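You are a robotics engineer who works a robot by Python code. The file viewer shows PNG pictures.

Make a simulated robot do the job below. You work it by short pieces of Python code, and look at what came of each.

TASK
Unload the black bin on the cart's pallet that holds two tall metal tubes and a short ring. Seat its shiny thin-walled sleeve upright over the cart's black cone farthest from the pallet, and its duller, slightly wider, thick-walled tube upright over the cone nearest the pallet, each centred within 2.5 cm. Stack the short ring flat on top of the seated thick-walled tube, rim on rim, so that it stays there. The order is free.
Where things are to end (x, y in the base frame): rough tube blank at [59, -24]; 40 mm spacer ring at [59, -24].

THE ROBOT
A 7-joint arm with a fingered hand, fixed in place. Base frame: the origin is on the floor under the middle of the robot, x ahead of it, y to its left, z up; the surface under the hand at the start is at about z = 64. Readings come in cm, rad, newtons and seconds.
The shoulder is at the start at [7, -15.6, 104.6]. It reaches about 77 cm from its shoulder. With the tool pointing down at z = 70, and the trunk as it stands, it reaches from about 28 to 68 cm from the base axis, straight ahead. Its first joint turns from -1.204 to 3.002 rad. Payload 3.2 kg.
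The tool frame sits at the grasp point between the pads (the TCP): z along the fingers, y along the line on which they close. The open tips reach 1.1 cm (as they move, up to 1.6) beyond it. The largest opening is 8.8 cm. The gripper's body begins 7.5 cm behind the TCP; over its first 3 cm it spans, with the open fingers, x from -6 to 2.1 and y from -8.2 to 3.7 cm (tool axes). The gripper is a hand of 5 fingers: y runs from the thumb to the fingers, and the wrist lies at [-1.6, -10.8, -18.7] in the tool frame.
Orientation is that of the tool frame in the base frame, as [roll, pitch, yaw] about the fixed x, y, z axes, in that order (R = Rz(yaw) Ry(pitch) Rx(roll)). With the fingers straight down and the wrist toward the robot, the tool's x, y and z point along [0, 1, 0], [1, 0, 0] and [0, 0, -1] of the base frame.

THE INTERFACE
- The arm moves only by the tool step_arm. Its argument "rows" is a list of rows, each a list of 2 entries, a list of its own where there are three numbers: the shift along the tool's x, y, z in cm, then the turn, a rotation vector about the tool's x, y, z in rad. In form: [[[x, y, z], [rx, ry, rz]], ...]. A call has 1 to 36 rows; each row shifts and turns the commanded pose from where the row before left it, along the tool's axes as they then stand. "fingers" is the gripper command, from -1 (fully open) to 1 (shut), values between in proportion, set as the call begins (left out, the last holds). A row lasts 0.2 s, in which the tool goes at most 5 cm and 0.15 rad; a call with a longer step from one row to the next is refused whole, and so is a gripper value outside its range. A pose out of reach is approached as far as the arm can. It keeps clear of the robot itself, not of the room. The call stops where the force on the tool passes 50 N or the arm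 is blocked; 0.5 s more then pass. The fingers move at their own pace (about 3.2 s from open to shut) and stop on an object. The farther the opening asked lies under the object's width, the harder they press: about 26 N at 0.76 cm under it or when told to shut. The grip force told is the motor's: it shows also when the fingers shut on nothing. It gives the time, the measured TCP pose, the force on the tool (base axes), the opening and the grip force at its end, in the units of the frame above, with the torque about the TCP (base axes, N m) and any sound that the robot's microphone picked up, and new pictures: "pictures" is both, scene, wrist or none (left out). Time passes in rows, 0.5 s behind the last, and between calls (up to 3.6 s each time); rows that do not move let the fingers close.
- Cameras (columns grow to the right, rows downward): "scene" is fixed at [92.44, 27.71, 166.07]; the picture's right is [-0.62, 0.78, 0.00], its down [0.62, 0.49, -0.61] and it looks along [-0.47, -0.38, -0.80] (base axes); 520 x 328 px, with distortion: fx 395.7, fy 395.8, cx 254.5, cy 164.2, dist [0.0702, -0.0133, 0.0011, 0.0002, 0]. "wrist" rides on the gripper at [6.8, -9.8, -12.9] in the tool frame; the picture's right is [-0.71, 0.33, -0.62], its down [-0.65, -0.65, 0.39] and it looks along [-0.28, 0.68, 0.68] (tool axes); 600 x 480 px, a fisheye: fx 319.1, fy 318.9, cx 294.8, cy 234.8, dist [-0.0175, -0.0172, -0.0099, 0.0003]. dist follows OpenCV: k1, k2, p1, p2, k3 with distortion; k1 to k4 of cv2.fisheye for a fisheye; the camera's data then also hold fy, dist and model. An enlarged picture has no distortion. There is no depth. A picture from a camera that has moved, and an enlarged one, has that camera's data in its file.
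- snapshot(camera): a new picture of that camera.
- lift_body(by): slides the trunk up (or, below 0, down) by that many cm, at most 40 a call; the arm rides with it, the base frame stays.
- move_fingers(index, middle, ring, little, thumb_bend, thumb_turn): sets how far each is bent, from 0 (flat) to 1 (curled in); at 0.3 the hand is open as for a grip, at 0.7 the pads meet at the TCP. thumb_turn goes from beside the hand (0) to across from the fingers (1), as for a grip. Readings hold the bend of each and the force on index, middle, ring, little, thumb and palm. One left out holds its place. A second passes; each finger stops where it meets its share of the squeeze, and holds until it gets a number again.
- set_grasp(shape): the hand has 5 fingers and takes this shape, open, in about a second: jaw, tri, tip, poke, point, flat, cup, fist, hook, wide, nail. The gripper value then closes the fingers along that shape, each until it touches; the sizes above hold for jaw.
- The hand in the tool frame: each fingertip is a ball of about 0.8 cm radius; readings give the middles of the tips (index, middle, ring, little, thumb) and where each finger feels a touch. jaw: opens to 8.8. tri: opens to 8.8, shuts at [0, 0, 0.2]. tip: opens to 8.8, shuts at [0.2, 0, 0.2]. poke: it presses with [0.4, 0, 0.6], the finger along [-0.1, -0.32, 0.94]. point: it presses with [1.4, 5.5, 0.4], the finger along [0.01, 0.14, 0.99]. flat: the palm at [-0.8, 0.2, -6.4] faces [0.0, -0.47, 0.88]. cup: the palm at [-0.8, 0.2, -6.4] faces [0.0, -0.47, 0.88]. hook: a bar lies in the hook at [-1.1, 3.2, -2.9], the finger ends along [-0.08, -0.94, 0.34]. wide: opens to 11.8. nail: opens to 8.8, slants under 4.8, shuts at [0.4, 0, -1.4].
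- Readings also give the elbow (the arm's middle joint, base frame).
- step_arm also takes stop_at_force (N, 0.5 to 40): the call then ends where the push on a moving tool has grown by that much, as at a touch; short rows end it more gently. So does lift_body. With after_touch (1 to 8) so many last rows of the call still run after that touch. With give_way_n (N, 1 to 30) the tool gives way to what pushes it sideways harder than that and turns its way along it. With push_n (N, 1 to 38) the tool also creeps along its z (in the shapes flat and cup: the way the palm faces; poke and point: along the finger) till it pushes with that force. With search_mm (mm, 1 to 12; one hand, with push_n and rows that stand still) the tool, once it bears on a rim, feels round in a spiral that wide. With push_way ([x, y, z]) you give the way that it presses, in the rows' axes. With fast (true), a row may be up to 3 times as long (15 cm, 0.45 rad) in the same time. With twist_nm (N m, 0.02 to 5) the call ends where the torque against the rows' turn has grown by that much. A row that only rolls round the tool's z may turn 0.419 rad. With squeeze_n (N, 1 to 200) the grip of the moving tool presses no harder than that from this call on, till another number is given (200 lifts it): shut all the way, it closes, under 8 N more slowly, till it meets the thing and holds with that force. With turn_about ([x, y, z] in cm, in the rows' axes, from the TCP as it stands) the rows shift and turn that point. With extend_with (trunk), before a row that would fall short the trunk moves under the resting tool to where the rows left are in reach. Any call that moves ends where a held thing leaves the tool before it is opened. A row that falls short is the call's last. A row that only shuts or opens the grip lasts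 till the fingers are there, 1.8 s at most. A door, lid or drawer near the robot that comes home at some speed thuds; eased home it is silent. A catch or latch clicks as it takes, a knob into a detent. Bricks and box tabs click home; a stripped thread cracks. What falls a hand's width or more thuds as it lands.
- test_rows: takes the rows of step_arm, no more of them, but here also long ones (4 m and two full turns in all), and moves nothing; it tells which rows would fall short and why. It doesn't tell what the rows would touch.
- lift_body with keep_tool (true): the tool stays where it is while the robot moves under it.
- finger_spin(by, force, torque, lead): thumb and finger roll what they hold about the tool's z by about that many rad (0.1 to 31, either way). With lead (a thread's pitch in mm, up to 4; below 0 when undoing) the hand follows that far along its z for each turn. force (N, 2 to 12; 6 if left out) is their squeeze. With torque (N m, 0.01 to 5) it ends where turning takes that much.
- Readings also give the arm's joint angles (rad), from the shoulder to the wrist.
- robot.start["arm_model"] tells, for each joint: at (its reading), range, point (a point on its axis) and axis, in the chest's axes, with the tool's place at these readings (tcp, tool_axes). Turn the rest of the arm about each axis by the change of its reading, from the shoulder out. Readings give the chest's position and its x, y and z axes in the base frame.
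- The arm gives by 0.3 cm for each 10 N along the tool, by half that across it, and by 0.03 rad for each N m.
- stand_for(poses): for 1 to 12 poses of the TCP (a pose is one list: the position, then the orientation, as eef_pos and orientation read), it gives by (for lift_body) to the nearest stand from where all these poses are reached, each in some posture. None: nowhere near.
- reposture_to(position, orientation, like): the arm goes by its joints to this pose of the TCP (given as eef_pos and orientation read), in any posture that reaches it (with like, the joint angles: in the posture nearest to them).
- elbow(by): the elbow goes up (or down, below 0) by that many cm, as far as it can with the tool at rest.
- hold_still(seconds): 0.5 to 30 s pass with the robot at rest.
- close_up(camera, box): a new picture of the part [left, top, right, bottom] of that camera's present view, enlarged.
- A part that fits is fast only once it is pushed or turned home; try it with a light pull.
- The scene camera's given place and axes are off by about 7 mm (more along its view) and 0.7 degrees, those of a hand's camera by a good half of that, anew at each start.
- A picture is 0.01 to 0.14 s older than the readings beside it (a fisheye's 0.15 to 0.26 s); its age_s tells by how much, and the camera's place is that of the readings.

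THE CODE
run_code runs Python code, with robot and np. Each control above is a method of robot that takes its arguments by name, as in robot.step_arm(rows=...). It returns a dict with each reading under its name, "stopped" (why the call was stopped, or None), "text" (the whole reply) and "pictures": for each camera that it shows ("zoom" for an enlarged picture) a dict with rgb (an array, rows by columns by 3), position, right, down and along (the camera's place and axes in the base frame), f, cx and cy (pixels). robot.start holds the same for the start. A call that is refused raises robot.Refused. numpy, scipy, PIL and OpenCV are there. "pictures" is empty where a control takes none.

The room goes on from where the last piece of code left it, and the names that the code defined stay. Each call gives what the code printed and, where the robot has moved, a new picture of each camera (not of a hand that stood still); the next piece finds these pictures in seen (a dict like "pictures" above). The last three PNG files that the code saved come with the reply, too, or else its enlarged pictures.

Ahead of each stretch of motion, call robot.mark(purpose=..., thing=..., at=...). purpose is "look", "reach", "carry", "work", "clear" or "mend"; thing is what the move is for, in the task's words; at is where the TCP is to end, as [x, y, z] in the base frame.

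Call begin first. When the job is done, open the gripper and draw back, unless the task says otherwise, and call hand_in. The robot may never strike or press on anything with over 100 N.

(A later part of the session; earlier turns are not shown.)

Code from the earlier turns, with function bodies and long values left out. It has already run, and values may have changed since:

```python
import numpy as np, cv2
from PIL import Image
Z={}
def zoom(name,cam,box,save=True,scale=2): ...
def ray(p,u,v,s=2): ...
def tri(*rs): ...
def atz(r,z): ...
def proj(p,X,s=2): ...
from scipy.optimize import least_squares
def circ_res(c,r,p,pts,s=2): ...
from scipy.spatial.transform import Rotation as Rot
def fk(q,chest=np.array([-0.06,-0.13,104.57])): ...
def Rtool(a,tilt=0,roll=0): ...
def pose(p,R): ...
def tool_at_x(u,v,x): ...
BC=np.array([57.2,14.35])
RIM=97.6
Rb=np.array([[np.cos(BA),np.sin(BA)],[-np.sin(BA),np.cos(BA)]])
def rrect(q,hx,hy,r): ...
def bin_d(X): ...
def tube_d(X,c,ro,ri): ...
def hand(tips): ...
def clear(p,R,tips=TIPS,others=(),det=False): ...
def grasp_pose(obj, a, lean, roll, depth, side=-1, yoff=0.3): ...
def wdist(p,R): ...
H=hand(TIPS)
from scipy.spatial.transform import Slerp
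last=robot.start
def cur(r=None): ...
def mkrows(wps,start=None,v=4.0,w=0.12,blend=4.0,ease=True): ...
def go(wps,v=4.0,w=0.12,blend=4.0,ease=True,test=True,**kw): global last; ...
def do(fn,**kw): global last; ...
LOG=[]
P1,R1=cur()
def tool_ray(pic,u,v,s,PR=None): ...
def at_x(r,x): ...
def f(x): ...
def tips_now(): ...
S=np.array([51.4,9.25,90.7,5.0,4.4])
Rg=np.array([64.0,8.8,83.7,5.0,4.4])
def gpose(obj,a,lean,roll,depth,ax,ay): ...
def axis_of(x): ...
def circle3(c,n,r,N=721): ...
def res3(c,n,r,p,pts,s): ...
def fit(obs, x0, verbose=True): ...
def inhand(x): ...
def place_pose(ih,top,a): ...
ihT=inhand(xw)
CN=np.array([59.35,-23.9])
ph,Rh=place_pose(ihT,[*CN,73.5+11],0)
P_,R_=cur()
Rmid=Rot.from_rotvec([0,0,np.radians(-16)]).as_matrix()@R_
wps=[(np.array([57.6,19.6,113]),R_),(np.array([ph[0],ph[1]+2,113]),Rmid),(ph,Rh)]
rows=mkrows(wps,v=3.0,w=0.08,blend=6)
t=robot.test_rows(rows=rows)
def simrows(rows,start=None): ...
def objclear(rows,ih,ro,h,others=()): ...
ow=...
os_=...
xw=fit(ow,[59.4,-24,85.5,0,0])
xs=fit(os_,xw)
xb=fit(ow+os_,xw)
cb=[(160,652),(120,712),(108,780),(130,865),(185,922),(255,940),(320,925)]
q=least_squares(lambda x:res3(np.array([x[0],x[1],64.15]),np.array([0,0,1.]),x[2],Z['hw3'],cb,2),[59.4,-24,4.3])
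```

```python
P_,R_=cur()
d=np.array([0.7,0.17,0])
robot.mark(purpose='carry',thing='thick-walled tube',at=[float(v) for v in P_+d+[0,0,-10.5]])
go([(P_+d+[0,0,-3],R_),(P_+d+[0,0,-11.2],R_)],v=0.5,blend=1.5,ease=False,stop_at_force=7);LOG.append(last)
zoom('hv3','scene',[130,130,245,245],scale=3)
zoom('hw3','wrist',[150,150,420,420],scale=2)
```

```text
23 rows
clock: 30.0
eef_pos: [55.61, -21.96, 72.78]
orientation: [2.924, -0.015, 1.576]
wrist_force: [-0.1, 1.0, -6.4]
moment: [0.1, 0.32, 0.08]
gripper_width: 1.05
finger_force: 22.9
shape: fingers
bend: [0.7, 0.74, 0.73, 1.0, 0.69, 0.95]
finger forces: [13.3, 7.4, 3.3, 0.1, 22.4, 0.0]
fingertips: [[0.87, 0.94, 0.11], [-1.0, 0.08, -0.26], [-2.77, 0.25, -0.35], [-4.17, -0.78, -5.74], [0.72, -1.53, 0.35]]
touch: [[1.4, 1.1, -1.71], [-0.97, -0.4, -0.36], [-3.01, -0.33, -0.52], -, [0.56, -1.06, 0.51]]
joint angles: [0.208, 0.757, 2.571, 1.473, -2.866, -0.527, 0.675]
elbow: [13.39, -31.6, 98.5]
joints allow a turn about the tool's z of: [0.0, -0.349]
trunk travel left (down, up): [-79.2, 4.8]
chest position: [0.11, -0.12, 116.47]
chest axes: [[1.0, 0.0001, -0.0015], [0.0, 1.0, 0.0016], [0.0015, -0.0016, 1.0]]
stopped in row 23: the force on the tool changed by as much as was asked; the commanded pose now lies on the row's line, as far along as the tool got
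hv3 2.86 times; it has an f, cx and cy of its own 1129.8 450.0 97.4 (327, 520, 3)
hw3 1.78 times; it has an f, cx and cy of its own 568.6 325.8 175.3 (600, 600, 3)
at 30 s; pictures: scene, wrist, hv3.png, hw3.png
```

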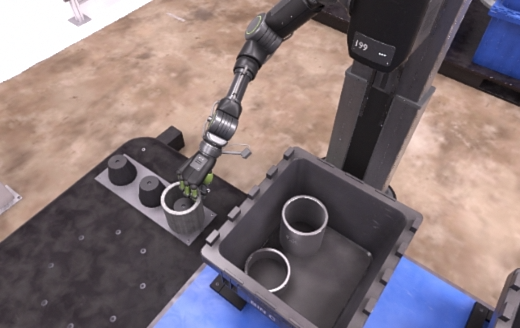

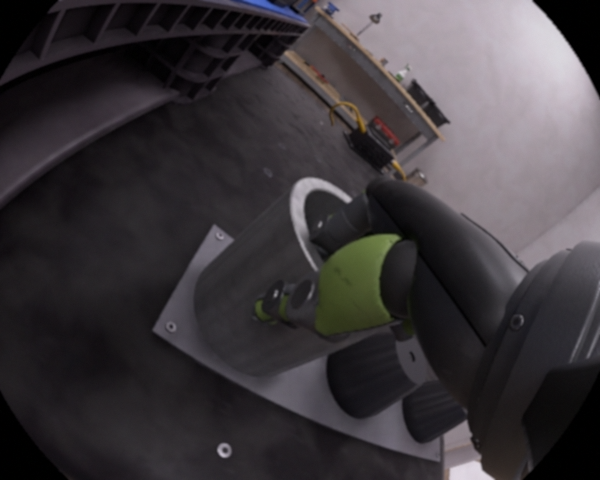

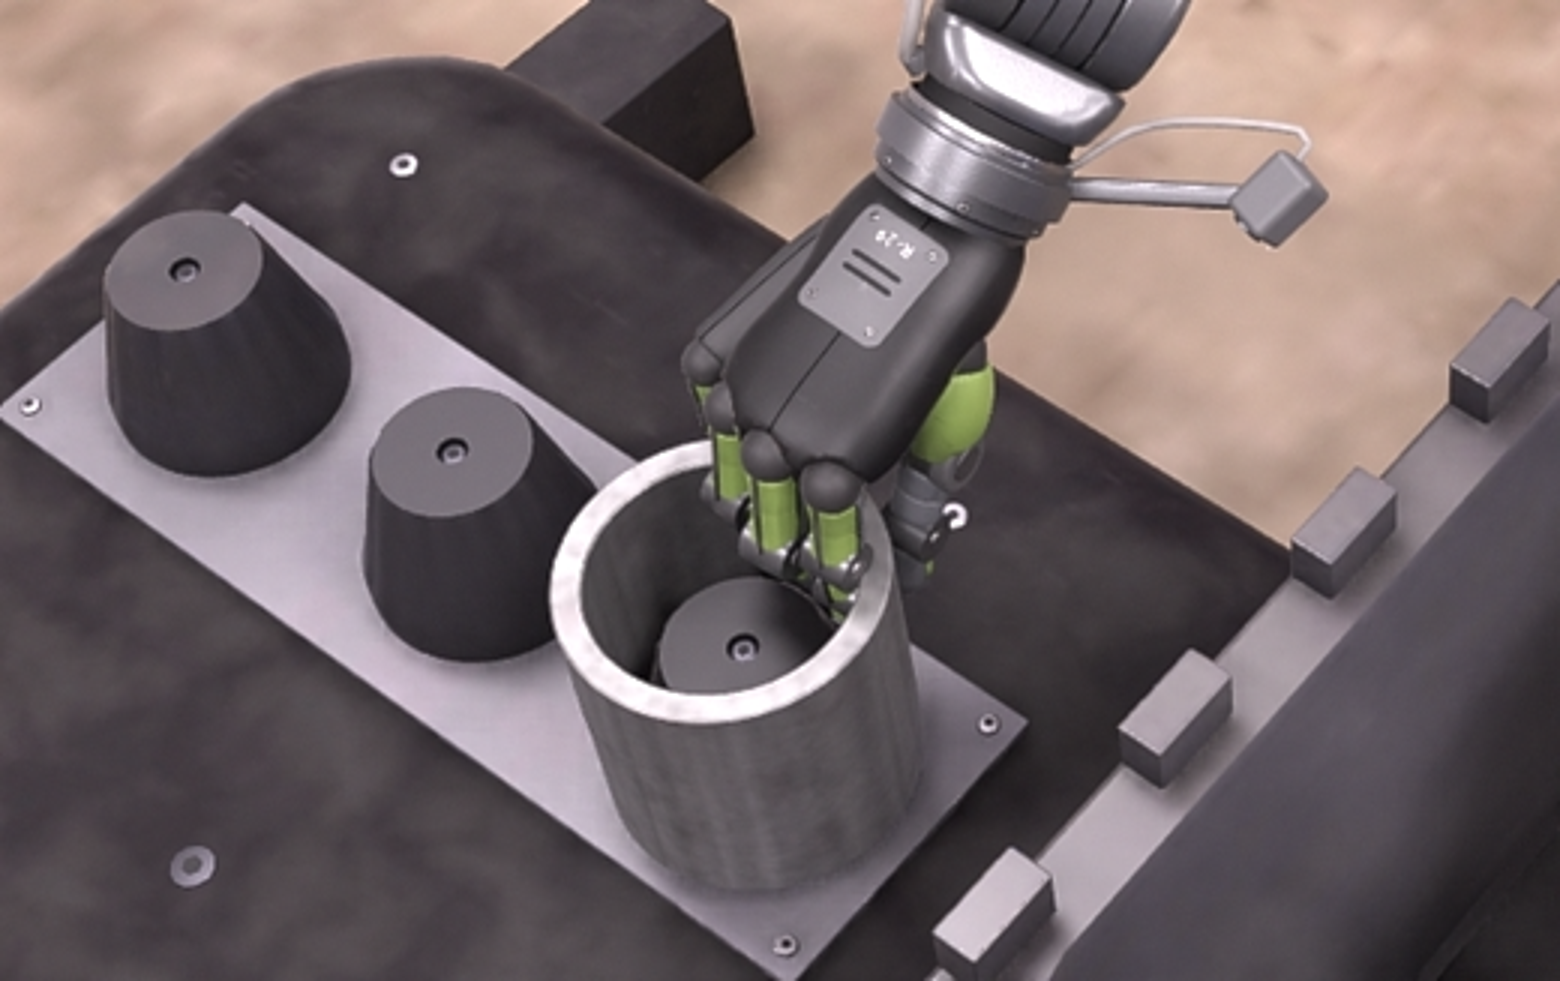

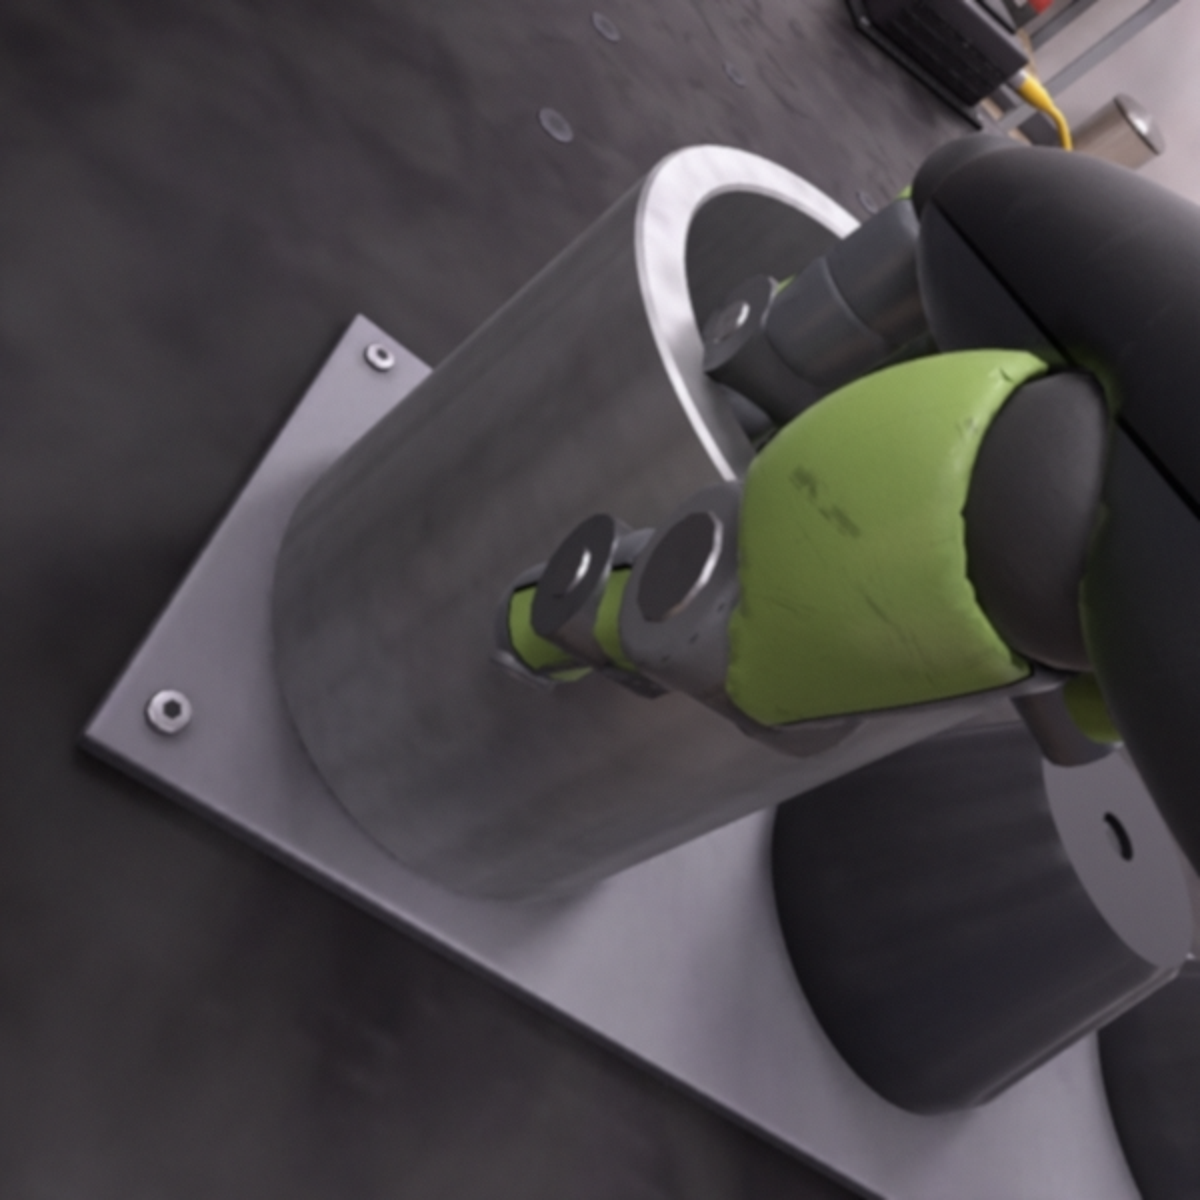

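```python
nrm=np.array([0,-0.47,0.88]);p0=np.array([0,0.86,-7.6])
for q in [(520,385),(527,345),(560,265),(600,180),(640,110),(672,65),(695,5),(1040,30),(1030,200),(995,370),(950,510)]:
    o,d=tool_ray('hv2',*q,3,(P1,R1));print(q,o+d*((p0-o)@nrm)/(d@nrm))
# overlay of bin model in the wrist and scene zooms
def bin_lines():
    L=[]
    for hx,hy,r,z in [(14.1,12.7,2.2,RIM),(16.3,15.1,1.0,RIM),(12.7,11.3,2.2,79.75)]:
        pts=[]
        for k,(sx,sy) in enumerate([(1,1),(-1,1),(-1,-1),(1,-1)]):
            for t in np.linspace(0,np.pi/2,6): pts.append([sx*(hx-r)+r*np.cos(t+k*np.pi/2),sy*(hy-r)+r*np.sin(t+k*np.pi/2)])
        pts.append(pts[0]);pts=np.array(pts)@Rb+BC;L.append(np.c_[pts,np.full(len(pts),z)])
    return L
zoom('sb2','scene',[190,140,430,328],save=False)
im=cv2.resize(Z['sb2']['rgb'],None,fx=3,fy=3,interpolation=cv2.INTER_CUBIC)
for L in bin_lines()+[circle3(S[:3],np.array([0,0,1.]),5.0),circle3(Rg[:3],np.array([0,0,1.]),5.0)]:
    cv2.polylines(im,[proj(Z['sb2'],L,3).round().astype(np.int32)],False,(0,255,0),1)
Image.fromarray(im).save('ov.png')
im=cv2.resize(Z['hv']['rgb'],None,fx=3,fy=3,interpolation=cv2.INTER_CUBIC)
n_,Xh,rad=H
for X,r_ in zip(P1+Xh@R1.T,rad):
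    u=proj(Z['hv'],X,3)[0];cv2.circle(im,(int(u[0]),int(u[1])),int(3*Z['hv']['f']*r_/((X-Z['hv']['position'])@Z['hv']['along'])),(255,255,0),1)
Image.fromarray(im).save('ov2.png')
```

```text
(520, 385) [-6.33  2.02 -6.98]
(527, 345) [-6.41  1.37 -7.33]
(560, 265) [-6.25 -0.02 -8.07]
(600, 180) [-5.99 -1.53 -8.88]
(640, 110) [-5.65 -2.82 -9.57]
(672, 65) [ -5.32  -3.68 -10.02]
(695, 5) [ -5.22  -4.75 -10.59]
(1040, 30) [  0.92  -5.72 -11.12]
(1030, 200) [ 1.53 -3.   -9.66]
(995, 370) [ 1.71 -0.25 -8.2 ]
(950, 510) [ 1.58  2.03 -6.97]
sb2 1.76 times; it has an f, cx and cy of its own 697.7 164.0 42.5 (327, 520, 3)
at 30 s; pictures: ov.png, ov2.png
```

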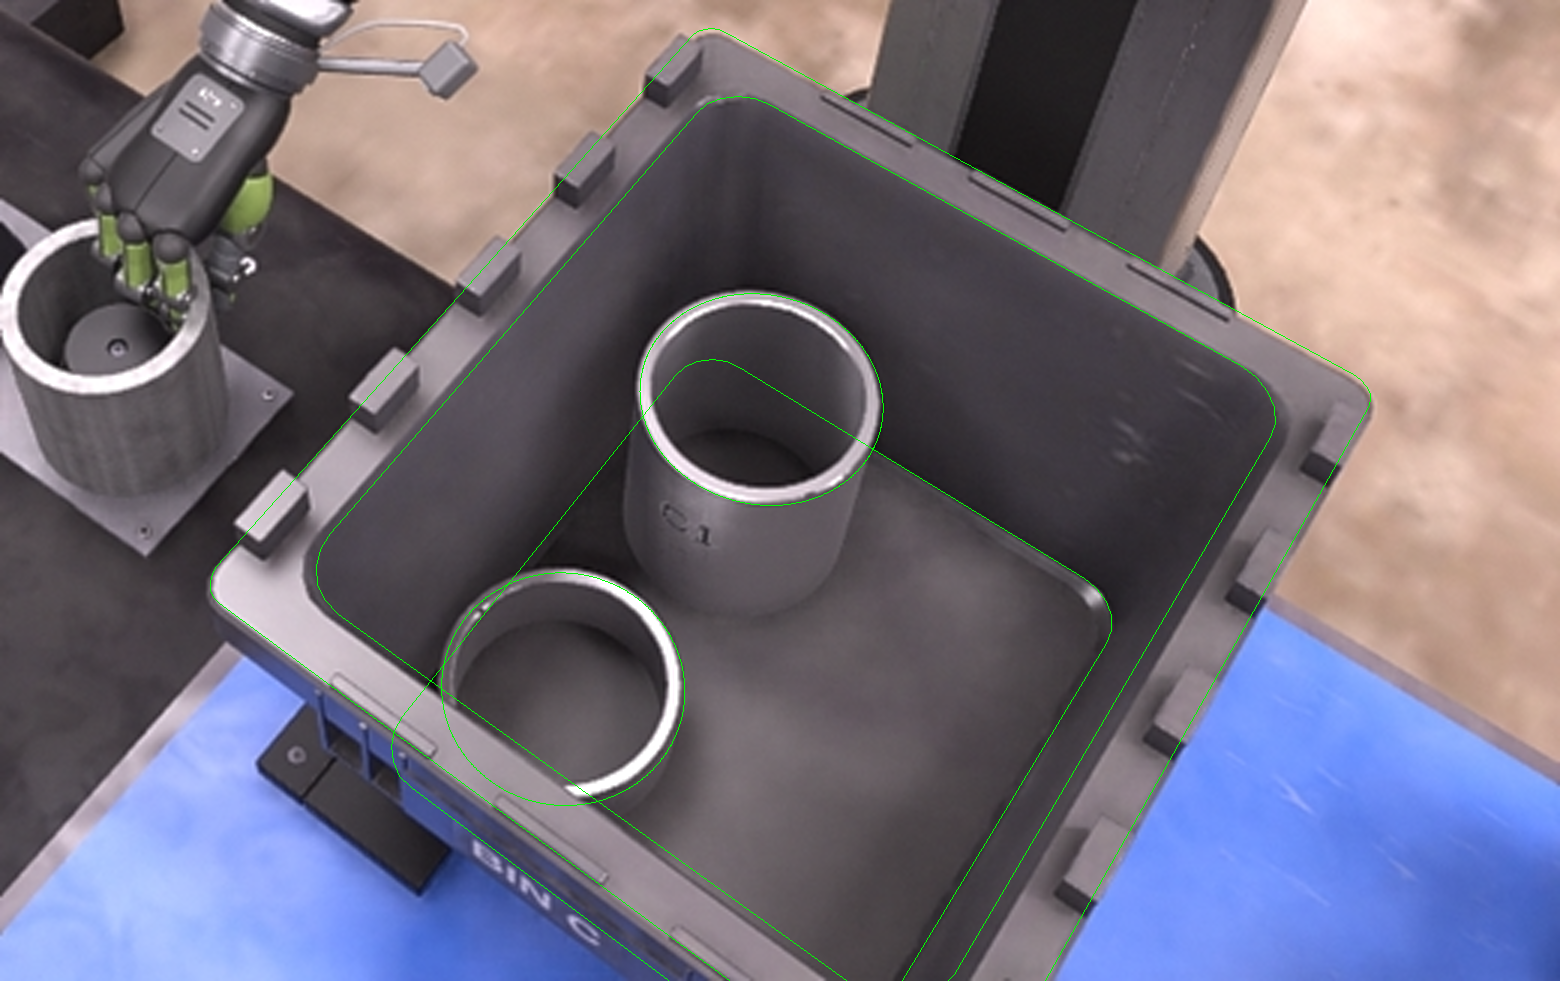

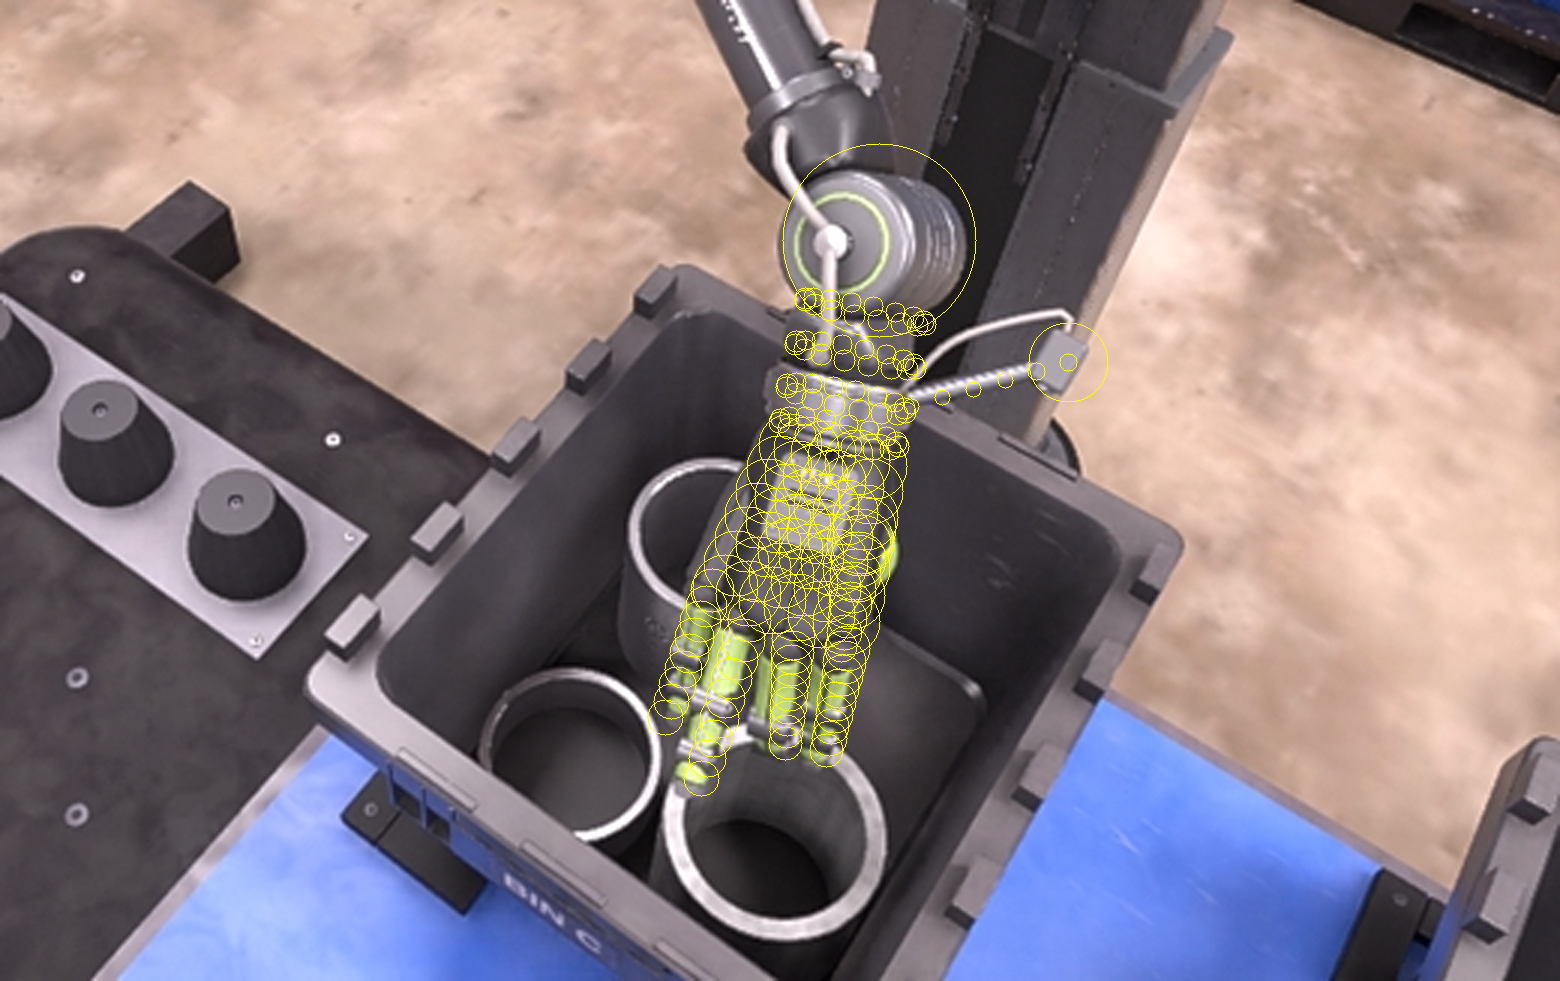

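```python
def hand2(tips,little=None):
    n,X,r=hand(tips)
    m=n!='little';n,X,r=n[m],X[m],r[m]
    K=np.array(little or [[-5.2,1.7,-7.2],[-4.75,0.8,-4.1],[-4.4,-1.0,-4.4],[-4.17,-0.78,-5.74]])
    E=np.vstack([np.linspace(K[i],K[i+1],4) for i in range(len(K)-1)])
    return np.r_[n,['little']*len(E)],np.vstack([X,E]),np.r_[r,[0.85]*len(E)]
H2=hand2([[0.97,2.97,0.33],[-0.99,3.1,0.45],[-2.8,3.3,0],[-4.17,-0.78,-5.74],[0,-3.14,0.25]])
res=[]
for roll in range(-25,16,5):
 for lean in [-6,-3,0,3,6,9]:
  best=None
  for a in range(-80,0,2):
    p,R=gpose(S,a,lean,roll,2.6,-1.1,4.15);c=clear(p,R,H2)
    if wdist(p,R)[0]<51.8 and (best is None or c[0]>best[0]): best=(round(float(c[0]),2),str(c[1]),a,lean,roll,np.round(wdist(p,R),1))
  if best: res.append(best)
for x in sorted(res,key=lambda x:-x[0])[:26]: print(x)
print('ring')
res=[]
for roll in range(-25,16,5):
 for lean in [-6,-3,0,3,6,9]:
  best=None
  for a in range(-60,40,2):
    p,R=gpose(Rg,a,lean,roll,2.2,-1.0,4.2);c=clear(p,R,H2)
    if wdist(p,R)[0]<51 and (best is None or c[0]>best[0]): best=(round(float(c[0]),2),str(c[1]),a,lean,roll,np.round(wdist(p,R),1))
  if best: res.append(best)
for x in sorted(res,key=lambda x:-x[0])[:30]: print(x)
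```

```text
(1.56, 'palm', -52, -6, -5, array([ 51.7, 107.9]))
(1.24, 'flange', -40, -6, -10, array([ 50.6, 107.8]))
(1.15, 'palm', -58, -6, 0, array([ 51.4, 107.8]))
(1.14, 'flange', -52, -3, -5, array([ 51.8, 107.4]))
(0.89, 'palm', -66, -6, 5, array([ 51.6, 107.6]))
(0.84, 'palm', -58, -3, 0, array([ 51.6, 107.3]))
(0.63, 'thumb', -26, -6, -15, array([ 48.9, 107.6]))
(0.6, 'flange', -38, -3, -10, array([ 50. , 107.3]))
(0.52, 'palm', -72, -6, 10, array([ 51.5, 107.3]))
(0.47, 'flange', -50, 0, -5, array([ 51.4, 106.9]))
(0.47, 'palm', -64, -3, 5, array([ 51.5, 107.1]))
(0.35, 'flange', -24, -3, -15, array([ 48.1, 107.1]))
(0.31, 'palm', -56, 0, 0, array([ 51.3, 106.8]))
(0.2, 'palm', -78, -6, 15, array([ 51.6, 106.8]))
(0.12, 'cam', -20, -6, -20, array([ 48.9, 107.2]))
(0.11, 'flange', -32, 0, -10, array([ 48.3, 106.8]))
(0.09, 'palm', -70, -3, 10, array([ 51.5, 106.8]))
(-0.03, 'flange', -22, 0, -15, array([ 47.2, 106.6]))
(-0.03, 'flange', -50, 3, -5, array([ 51.5, 106.3]))
(-0.04, 'palm', -62, 0, 5, array([ 51.3, 106.6]))
(-0.09, 'palm', -56, 3, 0, array([ 51.5, 106.2]))
(-0.15, 'cam', -18, -3, -20, array([ 48. , 106.8]))
(-0.18, 'palm', -76, -3, 15, array([ 51.7, 106.3]))
(-0.32, 'palm', -30, 3, -10, array([ 47.6, 106.2]))
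(-0.38, 'palm', -68, 0, 10, array([ 51.4, 106.2]))
(-0.39, 'palm', -62, 3, 5, array([ 51.6, 106. ]))
ring
(2.59, 'little', 4, -3, -15, array([ 50.9, 100.5]))
(2.46, 'little', -10, 0, -5, array([ 50.8, 100.3]))
(2.4, 'cam', 14, -6, -20, array([ 50.7, 100.6]))
(2.35, 'wrist', 8, -3, -20, array([ 50.9, 100.2]))
(2.34, 'little', 0, -3, -10, array([ 50.8, 100.7]))
(2.32, 'little', 10, -6, -15, array([ 50.8, 101. ]))
(2.3, 'wrist', -4, 0, -10, array([ 50.7, 100.2]))
(2.19, 'little', -6, -3, -5, array([ 50.9, 100.8]))
(2.16, 'little', -16, 0, 0, array([ 50.8, 100.2]))
(2.04, 'little', 6, -6, -10, array([ 50.8, 101.2]))
(2.03, 'wrist', 0, 0, -15, array([ 50.9, 100. ]))
(2.0, 'wrist', -30, 0, 10, array([50.9, 99.6]))
(1.95, 'palm', -22, 0, 5, array([ 50.7, 100. ]))
(1.9, 'little', 0, -6, -5, array([ 50.9, 101.3]))
(1.82, 'little', -12, -3, 0, array([ 50.8, 100.7]))
(1.68, 'cam', 16, -6, -25, array([ 50.8, 100.2]))
(1.66, 'palm', -20, -3, 5, array([ 50.9, 100.5]))
(1.66, 'palm', -28, -3, 10, array([ 51. , 100.2]))
(1.66, 'palm', -34, -3, 15, array([50.7, 99.7]))
(1.63, 'wrist', 12, -3, -25, array([50.7, 99.7]))
(1.57, 'wrist', 4, 0, -20, array([50.9, 99.6]))
(1.56, 'wrist', -18, 3, 0, array([50.6, 99.6]))
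(1.55, 'wrist', -12, 3, -5, array([50.6, 99.7]))
(1.54, 'little', -8, -6, 0, array([ 51. , 101.2]))
(1.5, 'wrist', -8, 3, -10, array([50.8, 99.6]))
(1.48, 'wrist', -36, 0, 15, array([50.7, 99.1]))
(1.39, 'wrist', -24, 3, 5, array([50.6, 99.4]))
(1.3, 'palm', -32, -6, 15, array([ 50.7, 100.2]))
(1.29, 'palm', -16, -6, 5, array([ 51., 101.]))
(1.25, 'wrist', -32, 3, 10, array([51., 99.]))
at 30 s; pictures: none, as the robot has not moved
```

```python
P_,R_=cur()
robot.mark(purpose='clear',thing='thick-walled tube',at=[float(v) for v in P_+[0,0,10]])
do('move_fingers',index=0.48,middle=0.48,ring=0.44,thumb_bend=0.46);LOG.append(last)
for a in (-52,-48,-44,-40):
  for roll in (-5,-8):
    ps,Rs=gpose(S,a,-4,roll,2.6,-1.1,4.35)
    print(a,roll,ps,np.round(wdist(ps,Rs),1),clear(ps,Rs,H2),robot.stand_for(poses=[pose(ps+[0,0,7],Rs)])['text'])
```

```text
clock: 31.4
eef_pos: [55.53, -21.92, 72.62]
orientation: [2.925, -0.019, 1.575]
wrist_force: [0.6, 0.6, -0.4]
mean force: [-0.07, 0.09, -1.41]
moment: [0.04, 0.0, -0.02]
gripper_width: 5.21
finger_force: 0.1
shape: fingers
bend: [0.5, 0.48, 0.45, 1.0, 0.49, 1.0]
finger forces: [0.0, 0.1, 0.1, 0.0, 0.0, 0.0]
fingertips: [[0.81, 3.05, 0.28], [-0.85, 3.24, 0.2], [-2.73, 3.63, 0.08], [-4.13, -0.83, -5.74], [-0.04, -3.51, 0.25]]
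joint angles: [0.209, 0.757, 2.569, 1.47, -2.862, -0.525, 0.675]
elbow: [13.28, -31.61, 98.49]
trunk travel left (down, up): [-79.2, 4.8]
chest position: [0.04, -0.22, 116.51]
chest axes: [[1.0, 0.0, -0.0005], [0.0, 1.0, 0.0014], [0.0005, -0.0014, 1.0]]
-52 -5 [49.59 13.36 88.1 ] [ 51.8 107.6] (np.float64(1.2086911043223902), np.str_('palm')) by: 0.0
-52 -8 [49.59 13.36 88.1 ] [ 52.7 107.5] (np.float64(1.0042486192232827), np.str_('cam')) by: None
-48 -5 [49.31 13.22 88.1 ] [ 50.8 107.6] (np.float64(0.9264357786675537), np.str_('palm')) by: 0.0
-48 -8 [49.31 13.22 88.1 ] [ 51.8 107.5] (np.float64(1.0276289649406458), np.str_('cam')) by: 0.0
-44 -5 [49.03 13.06 88.1 ] [ 49.9 107.6] (np.float64(0.6806645187475318), np.str_('palm')) by: 0.0
-44 -8 [49.03 13.06 88.1 ] [ 50.8 107.5] (np.float64(0.9720848056753908), np.str_('flange')) by: 0.0
-40 -5 [48.77 12.89 88.1 ] [ 48.9 107.6] (np.float64(0.47268528438995516), np.str_('palm')) by: 0.0
-40 -8 [48.77 12.89 88.1 ] [ 49.9 107.5] (np.float64(0.7271221252471094), np.str_('flange')) by: 0.0
at 31 s; pictures: scene, wrist
```

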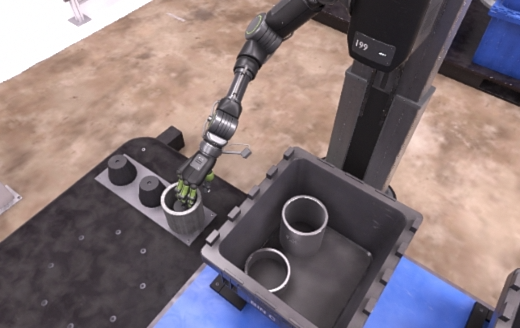

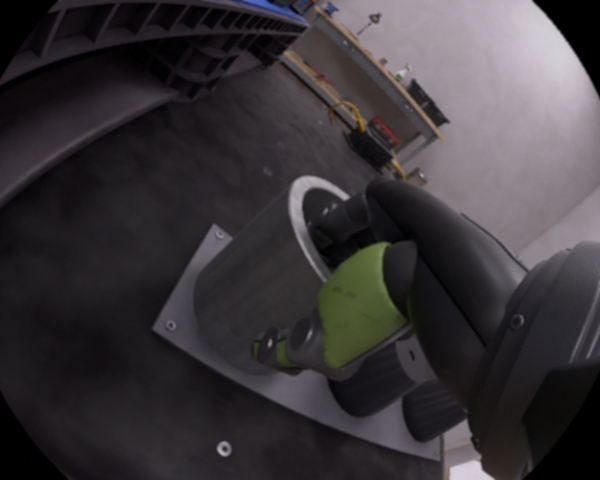

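```python
ps,Rs=gpose(S,-50,-5,-6,2.7,-1.1,4.35);print(ps,wdist(ps,Rs),clear(ps,Rs,H2,[Rg],True))
P_,R_=cur()
Rm=Slerp([0,1],Rot.from_matrix([R_,Rs]))(0.3).as_matrix()
wps=[(P_+[0.3,0,8],R_),(np.array([53,-17,106]),Rm),(ps+[0,-2,17],Rs),(ps+[0,0,13.2],Rs)]
rows=mkrows(wps,v=4.2,blend=5)
print(len(rows),robot.test_rows(rows=rows)['text'])
TN=np.array([*CN,75.2,5.4,4.4])
print(np.array([clear(p,R,H2,[S,TN])[0] for p,R in simrows(rows)]))
```

```text
[49.45 13.29 88.  ] (np.float64(51.59632818980518), np.float64(107.63468125807368)) {'index': 7.3, 'middle': 5.8, 'ring': 4.6, 'thumb': 2.8, 'palm': 1.3, 'flange': 1.2, 'wrist': 5.8, 'cam': 1.6, 'strut': 3.0, 'little': 1.7}
18 every row is in reach
fingertips at the last pose, as now bent (base frame): [[52.0, 11.7, 100.2], [50.7, 10.5, 100.4], [49.6, 9.0, 100.8], [46.5, 11.5, 107.0], [47.0, 16.1, 100.9]]
[ 0.42  0.98  4.45  8.58  9.41  9.8  11.73 14.66 14.51 12.14  8.64  6.
  5.35  4.99  5.78  7.44  5.75  4.86]
at 31 s; pictures: scene, wrist
```

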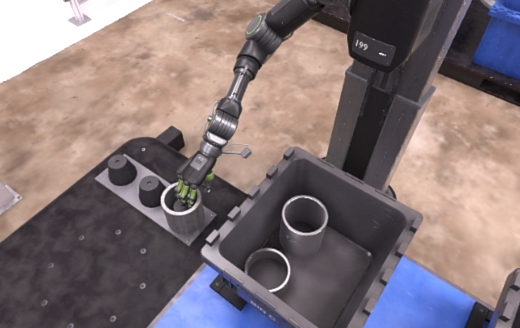

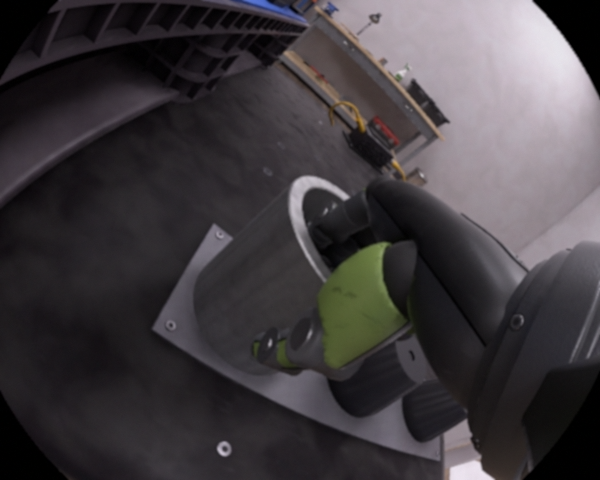

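```python
go([(P_+[0.2,0,10],R_)],v=3.5)
robot.mark(purpose='reach',thing='thin-walled sleeve',at=[float(v) for v in ps])
go(wps[1:],v=4.2,blend=5);LOG.append(last)
zoom('hv3','scene',[230,100,440,310],scale=3)
zoom('hw3','wrist',[130,170,440,480],scale=2)
zoom('seat','scene',[140,165,225,245],scale=3)
```

```text
5 rows
clock: 33.4
eef_pos: [55.67, -21.85, 82.55]
orientation: [2.92, -0.011, 1.575]
wrist_force: [0.4, -1.1, 0.4]
moment: [0.0, 0.01, 0.02]
gripper_width: 5.15
finger_force: 0.0
shape: fingers
bend: [0.51, 0.48, 0.44, 1.0, 0.49, 1.0]
finger forces: [0.0, 0.0, 0.0, 0.0, 0.0, 0.0]
fingertips: [[0.81, 3.05, 0.28], [-0.85, 3.24, 0.2], [-2.73, 3.63, 0.08], [-4.13, -0.83, -5.74], [-0.04, -3.51, 0.25]]
joint angles: [0.431, 1.082, 2.353, 1.773, -2.709, -0.696, 0.888]
elbow: [14.41, -36.83, 105.49]
joints allow a turn about the tool's z of: [0.175, -0.349]
trunk travel left (down, up): [-79.2, 4.8]
chest position: [-0.04, -0.1, 116.65]
chest axes: [[1.0, 0.0, -0.0005], [0.0, 1.0, 0.0015], [0.0005, -0.0015, 1.0]]
16 rows
clock: 37.6
eef_pos: [49.64, 13.27, 101.23]
orientation: [-3.051, 0.102, 0.708]
wrist_force: [0.7, 0.1, -0.8]
moment: [0.02, 0.04, -0.01]
gripper_width: 5.15
finger_force: 0.1
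shape: fingers
bend: [0.51, 0.48, 0.44, 1.0, 0.49, 1.0]
finger forces: [0.0, 0.1, 0.0, 0.0, 0.0, 0.0]
fingertips: [[0.73, 3.17, 0.29], [-0.85, 3.24, 0.2], [-2.73, 3.63, 0.08], [-4.13, -0.83, -5.74], [-0.04, -3.51, 0.25]]
joint angles: [1.874, -0.276, 1.297, 0.942, -1.59, -1.789, 1.958]
elbow: [29.17, -5.99, 122.71]
joints allow a turn about the tool's z of: [0.0, -2.793]
trunk travel left (down, up): [-79.2, 4.8]
chest position: [0.11, 0.01, 116.56]
chest axes: [[1.0, 0.0, -0.0009], [0.0, 1.0, 0.0], [0.0009, 0.0, 1.0]]
hv3 1.57 times; it has an f, cx and cy of its own 622.0 135.6 100.6 (327, 520, 3)
hw3 1.27 times; it has an f, cx and cy of its own 406.1 325.7 103.8 (600, 600, 3)
seat 4.11 times; it has an f, cx and cy of its own 1625.2 554.2 -3.1 (327, 520, 3)
at 38 s; pictures: scene, wrist, hv3.png, hw3.png, seat.png
```

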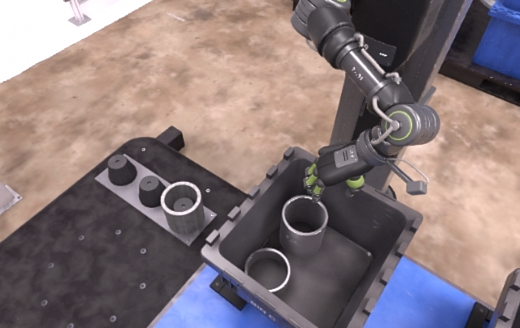

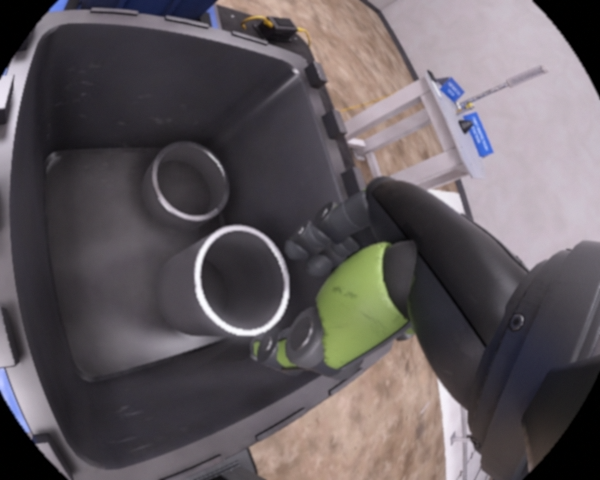

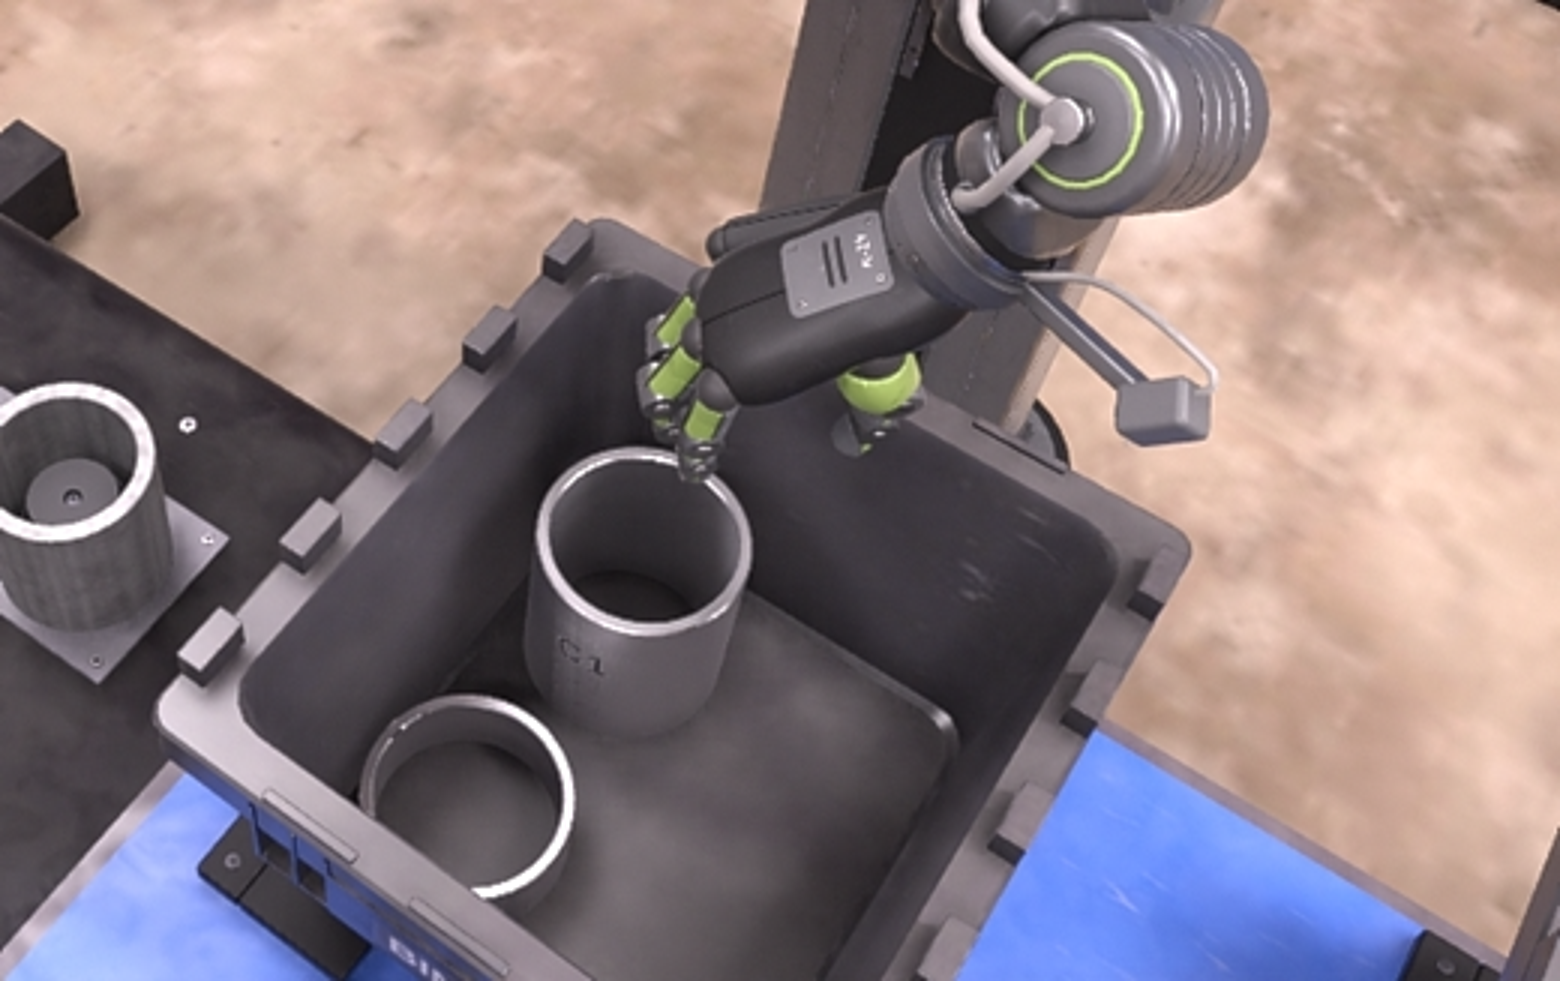

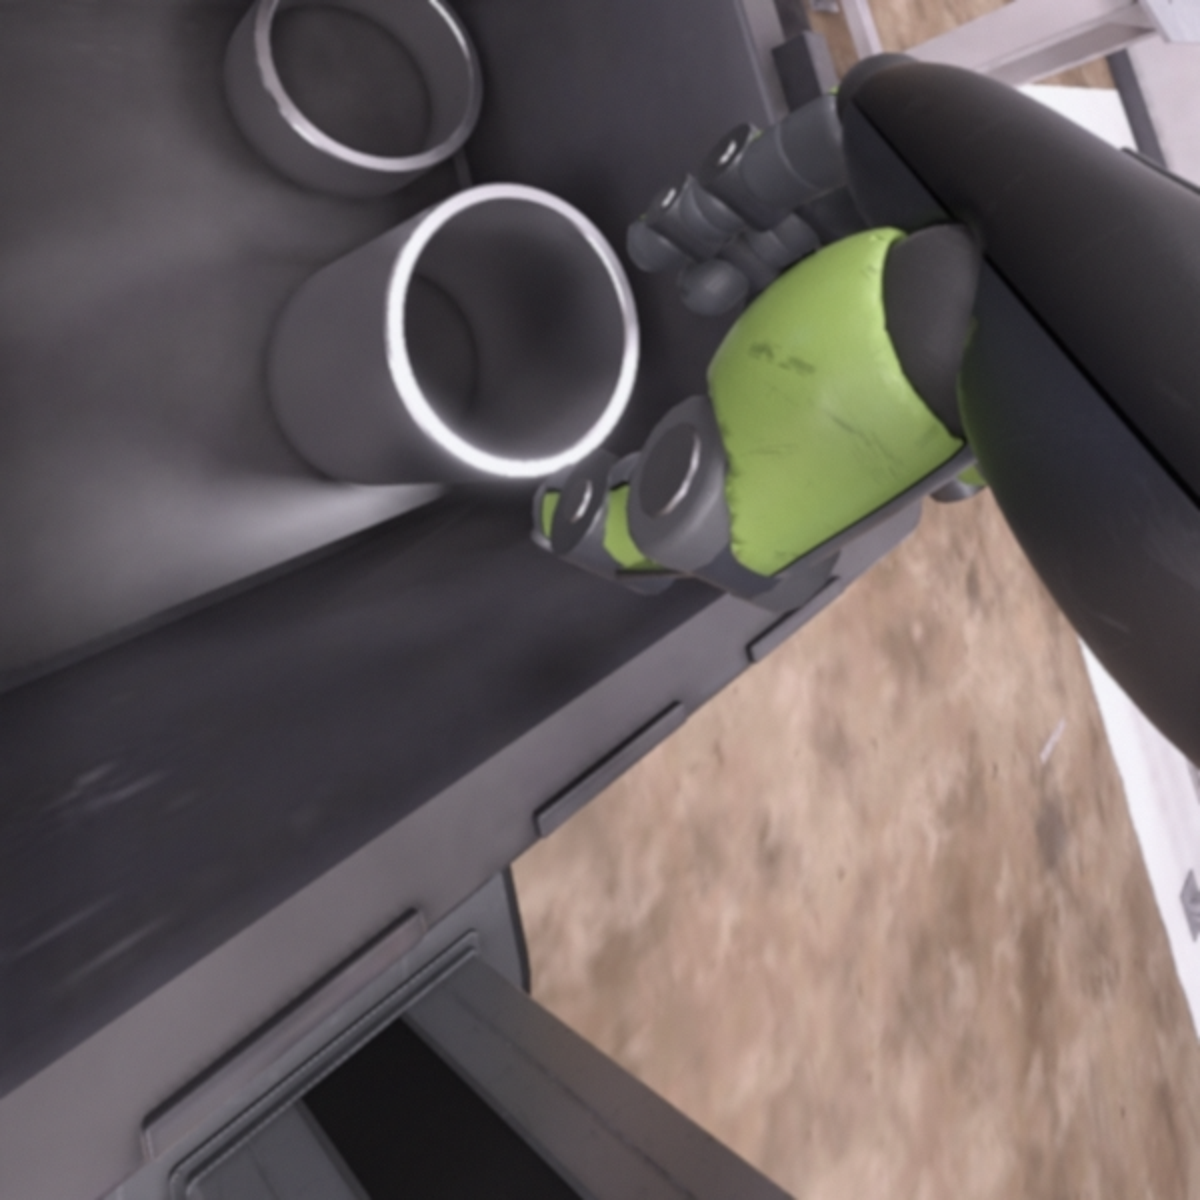

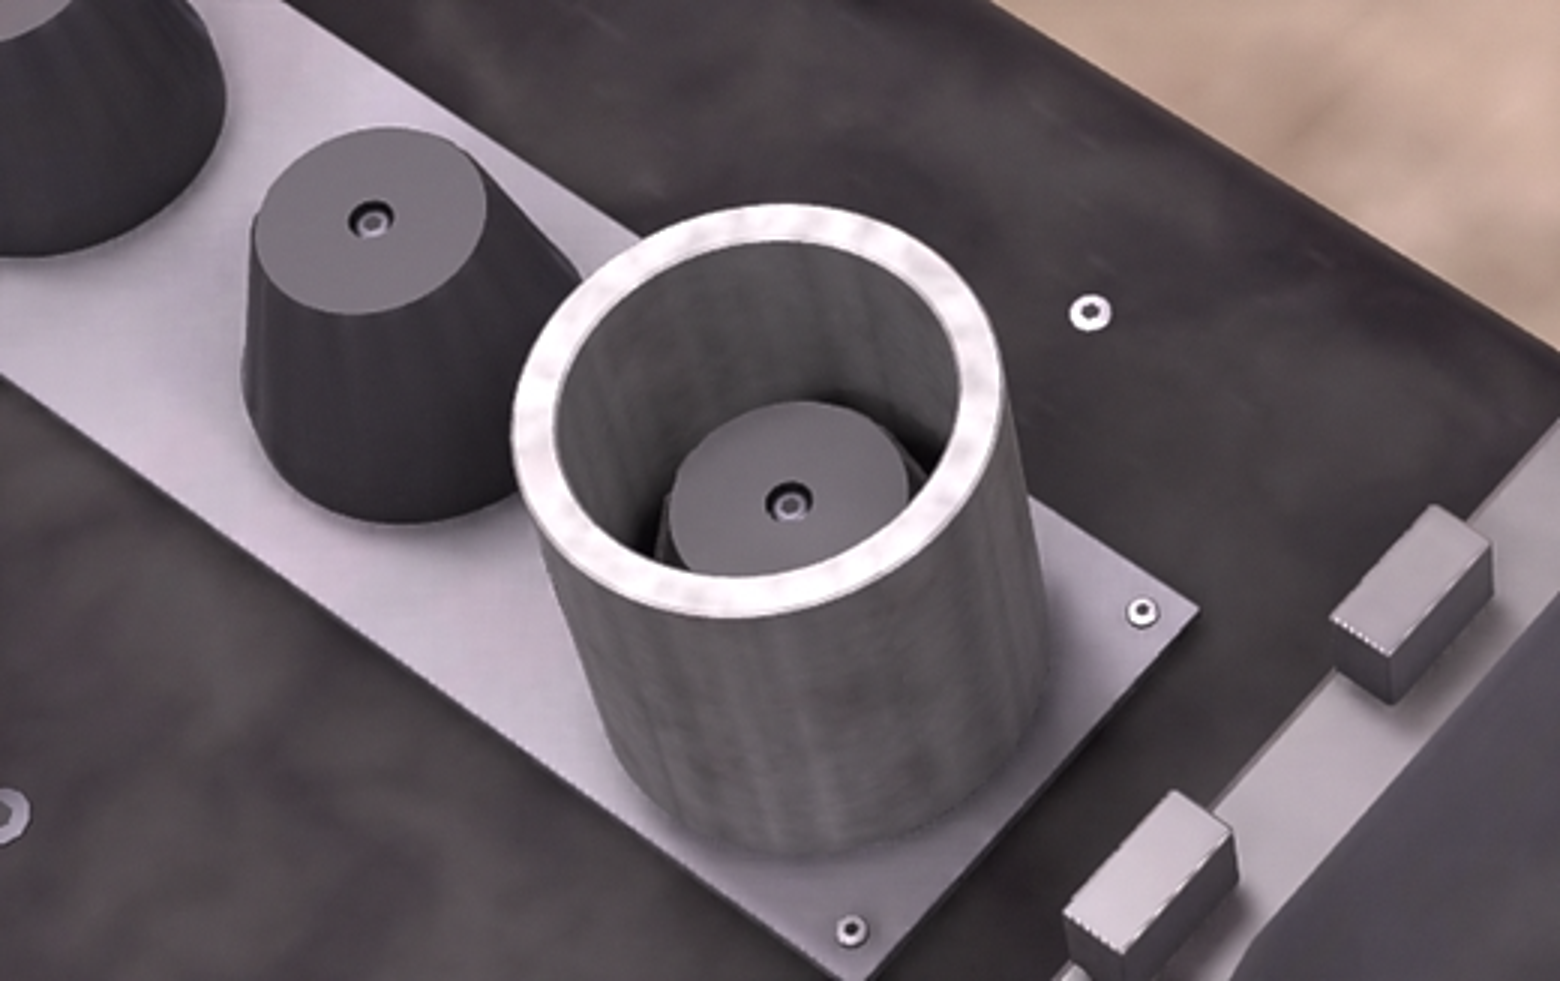

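```python
ow=[('hw3',2,5.0,0,[(505,183),(440,205),(400,258),(387,325),(405,400),(455,456),(520,476),(590,452),(630,395),(640,335),(620,265),(570,205)]),
('hw3',2,4.4,0,[(505,199),(450,218),(415,265),(404,325),(420,392),(465,442),(520,459),(580,438),(615,390),(624,335),(606,272),(562,218)]),
('hw3',2,5.0,11,[(280,315),(269,375),(285,430),(325,475)])]
xw=fit(ow,[*S[:3],0,0])
q=least_squares(lambda x:np.concatenate([res3(x[:3]-[0,0,d],np.array([0,0,1.]),r_,Z[p],pts,s) for p,s,r_,d,pts in ow]),S[:3]);print(q.x)
for z in (97.3,97.6,98):
    print(z,[atz(ray(Z['hw3'],*u),z) for u in [(0,1097),(350,852),(720,597)]])
for a,b in [((417,912),(975,422)),((145,1125),(1068,465))]:
    print(tri(ray(Z['hw3'],*a),ray(Z['hv3'],*b,s=3)))
oseat=[('seat',3,5.4,0,[(785,203),(660,230),(560,305),(511,425),(545,535),(630,600),(730,617),(860,588),(960,510),(1003,390),(975,290),(890,222)]),
('seat',3,4.4,0,[(785,240),(680,262),(595,325),(555,425),(580,505),(650,560),(735,575),(840,552),(925,485),(959,390),(935,310),(870,256)])]
q=least_squares(lambda x:np.concatenate([res3(np.array([x[0],x[1],75.15]),np.array([0,0,1.]),r_,Z[p],pts,s) for p,s,r_,d,pts in oseat]),CN);print('seated tube by scene',q.x,np.abs(q.fun).max())
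Z['seat0']=Z['seat']
zoom('hwr','wrist',[120,120,260,250],scale=2)
```

```text
top [51.23  9.13 90.73] tilt deg (toward x,y) [0.25 0.14] rms 0.057
[51.21  9.13 90.74]
97.3 [array([42.15, 24.68, 97.3 ]), array([42.37, 19.69, 97.3 ]), array([42.72,  9.37, 97.3 ])]
97.6 [array([42.3 , 24.68, 97.6 ]), array([42.51, 19.79, 97.6 ]), array([42.86,  9.65, 97.6 ])]
98 [array([42.49, 24.69, 98.  ]), array([42.7 , 19.92, 98.  ]), array([43.04, 10.02, 98.  ])]
(array([40.87, 18.8 , 97.32]), [np.float64(0.10850610718494426), np.float64(0.10850610718495099)])
(array([40.96, 23.18, 97.93]), [np.float64(0.04120083816077811), np.float64(0.04120083816078436)])
seated tube by scene [ 59.47 -23.92] 0.04187823329740061
hwr 3.46 times; it has an f, cx and cy of its own 1103.5 720.6 507.1 (600, 600, 3)
at 38 s; pictures: hwr.png
```

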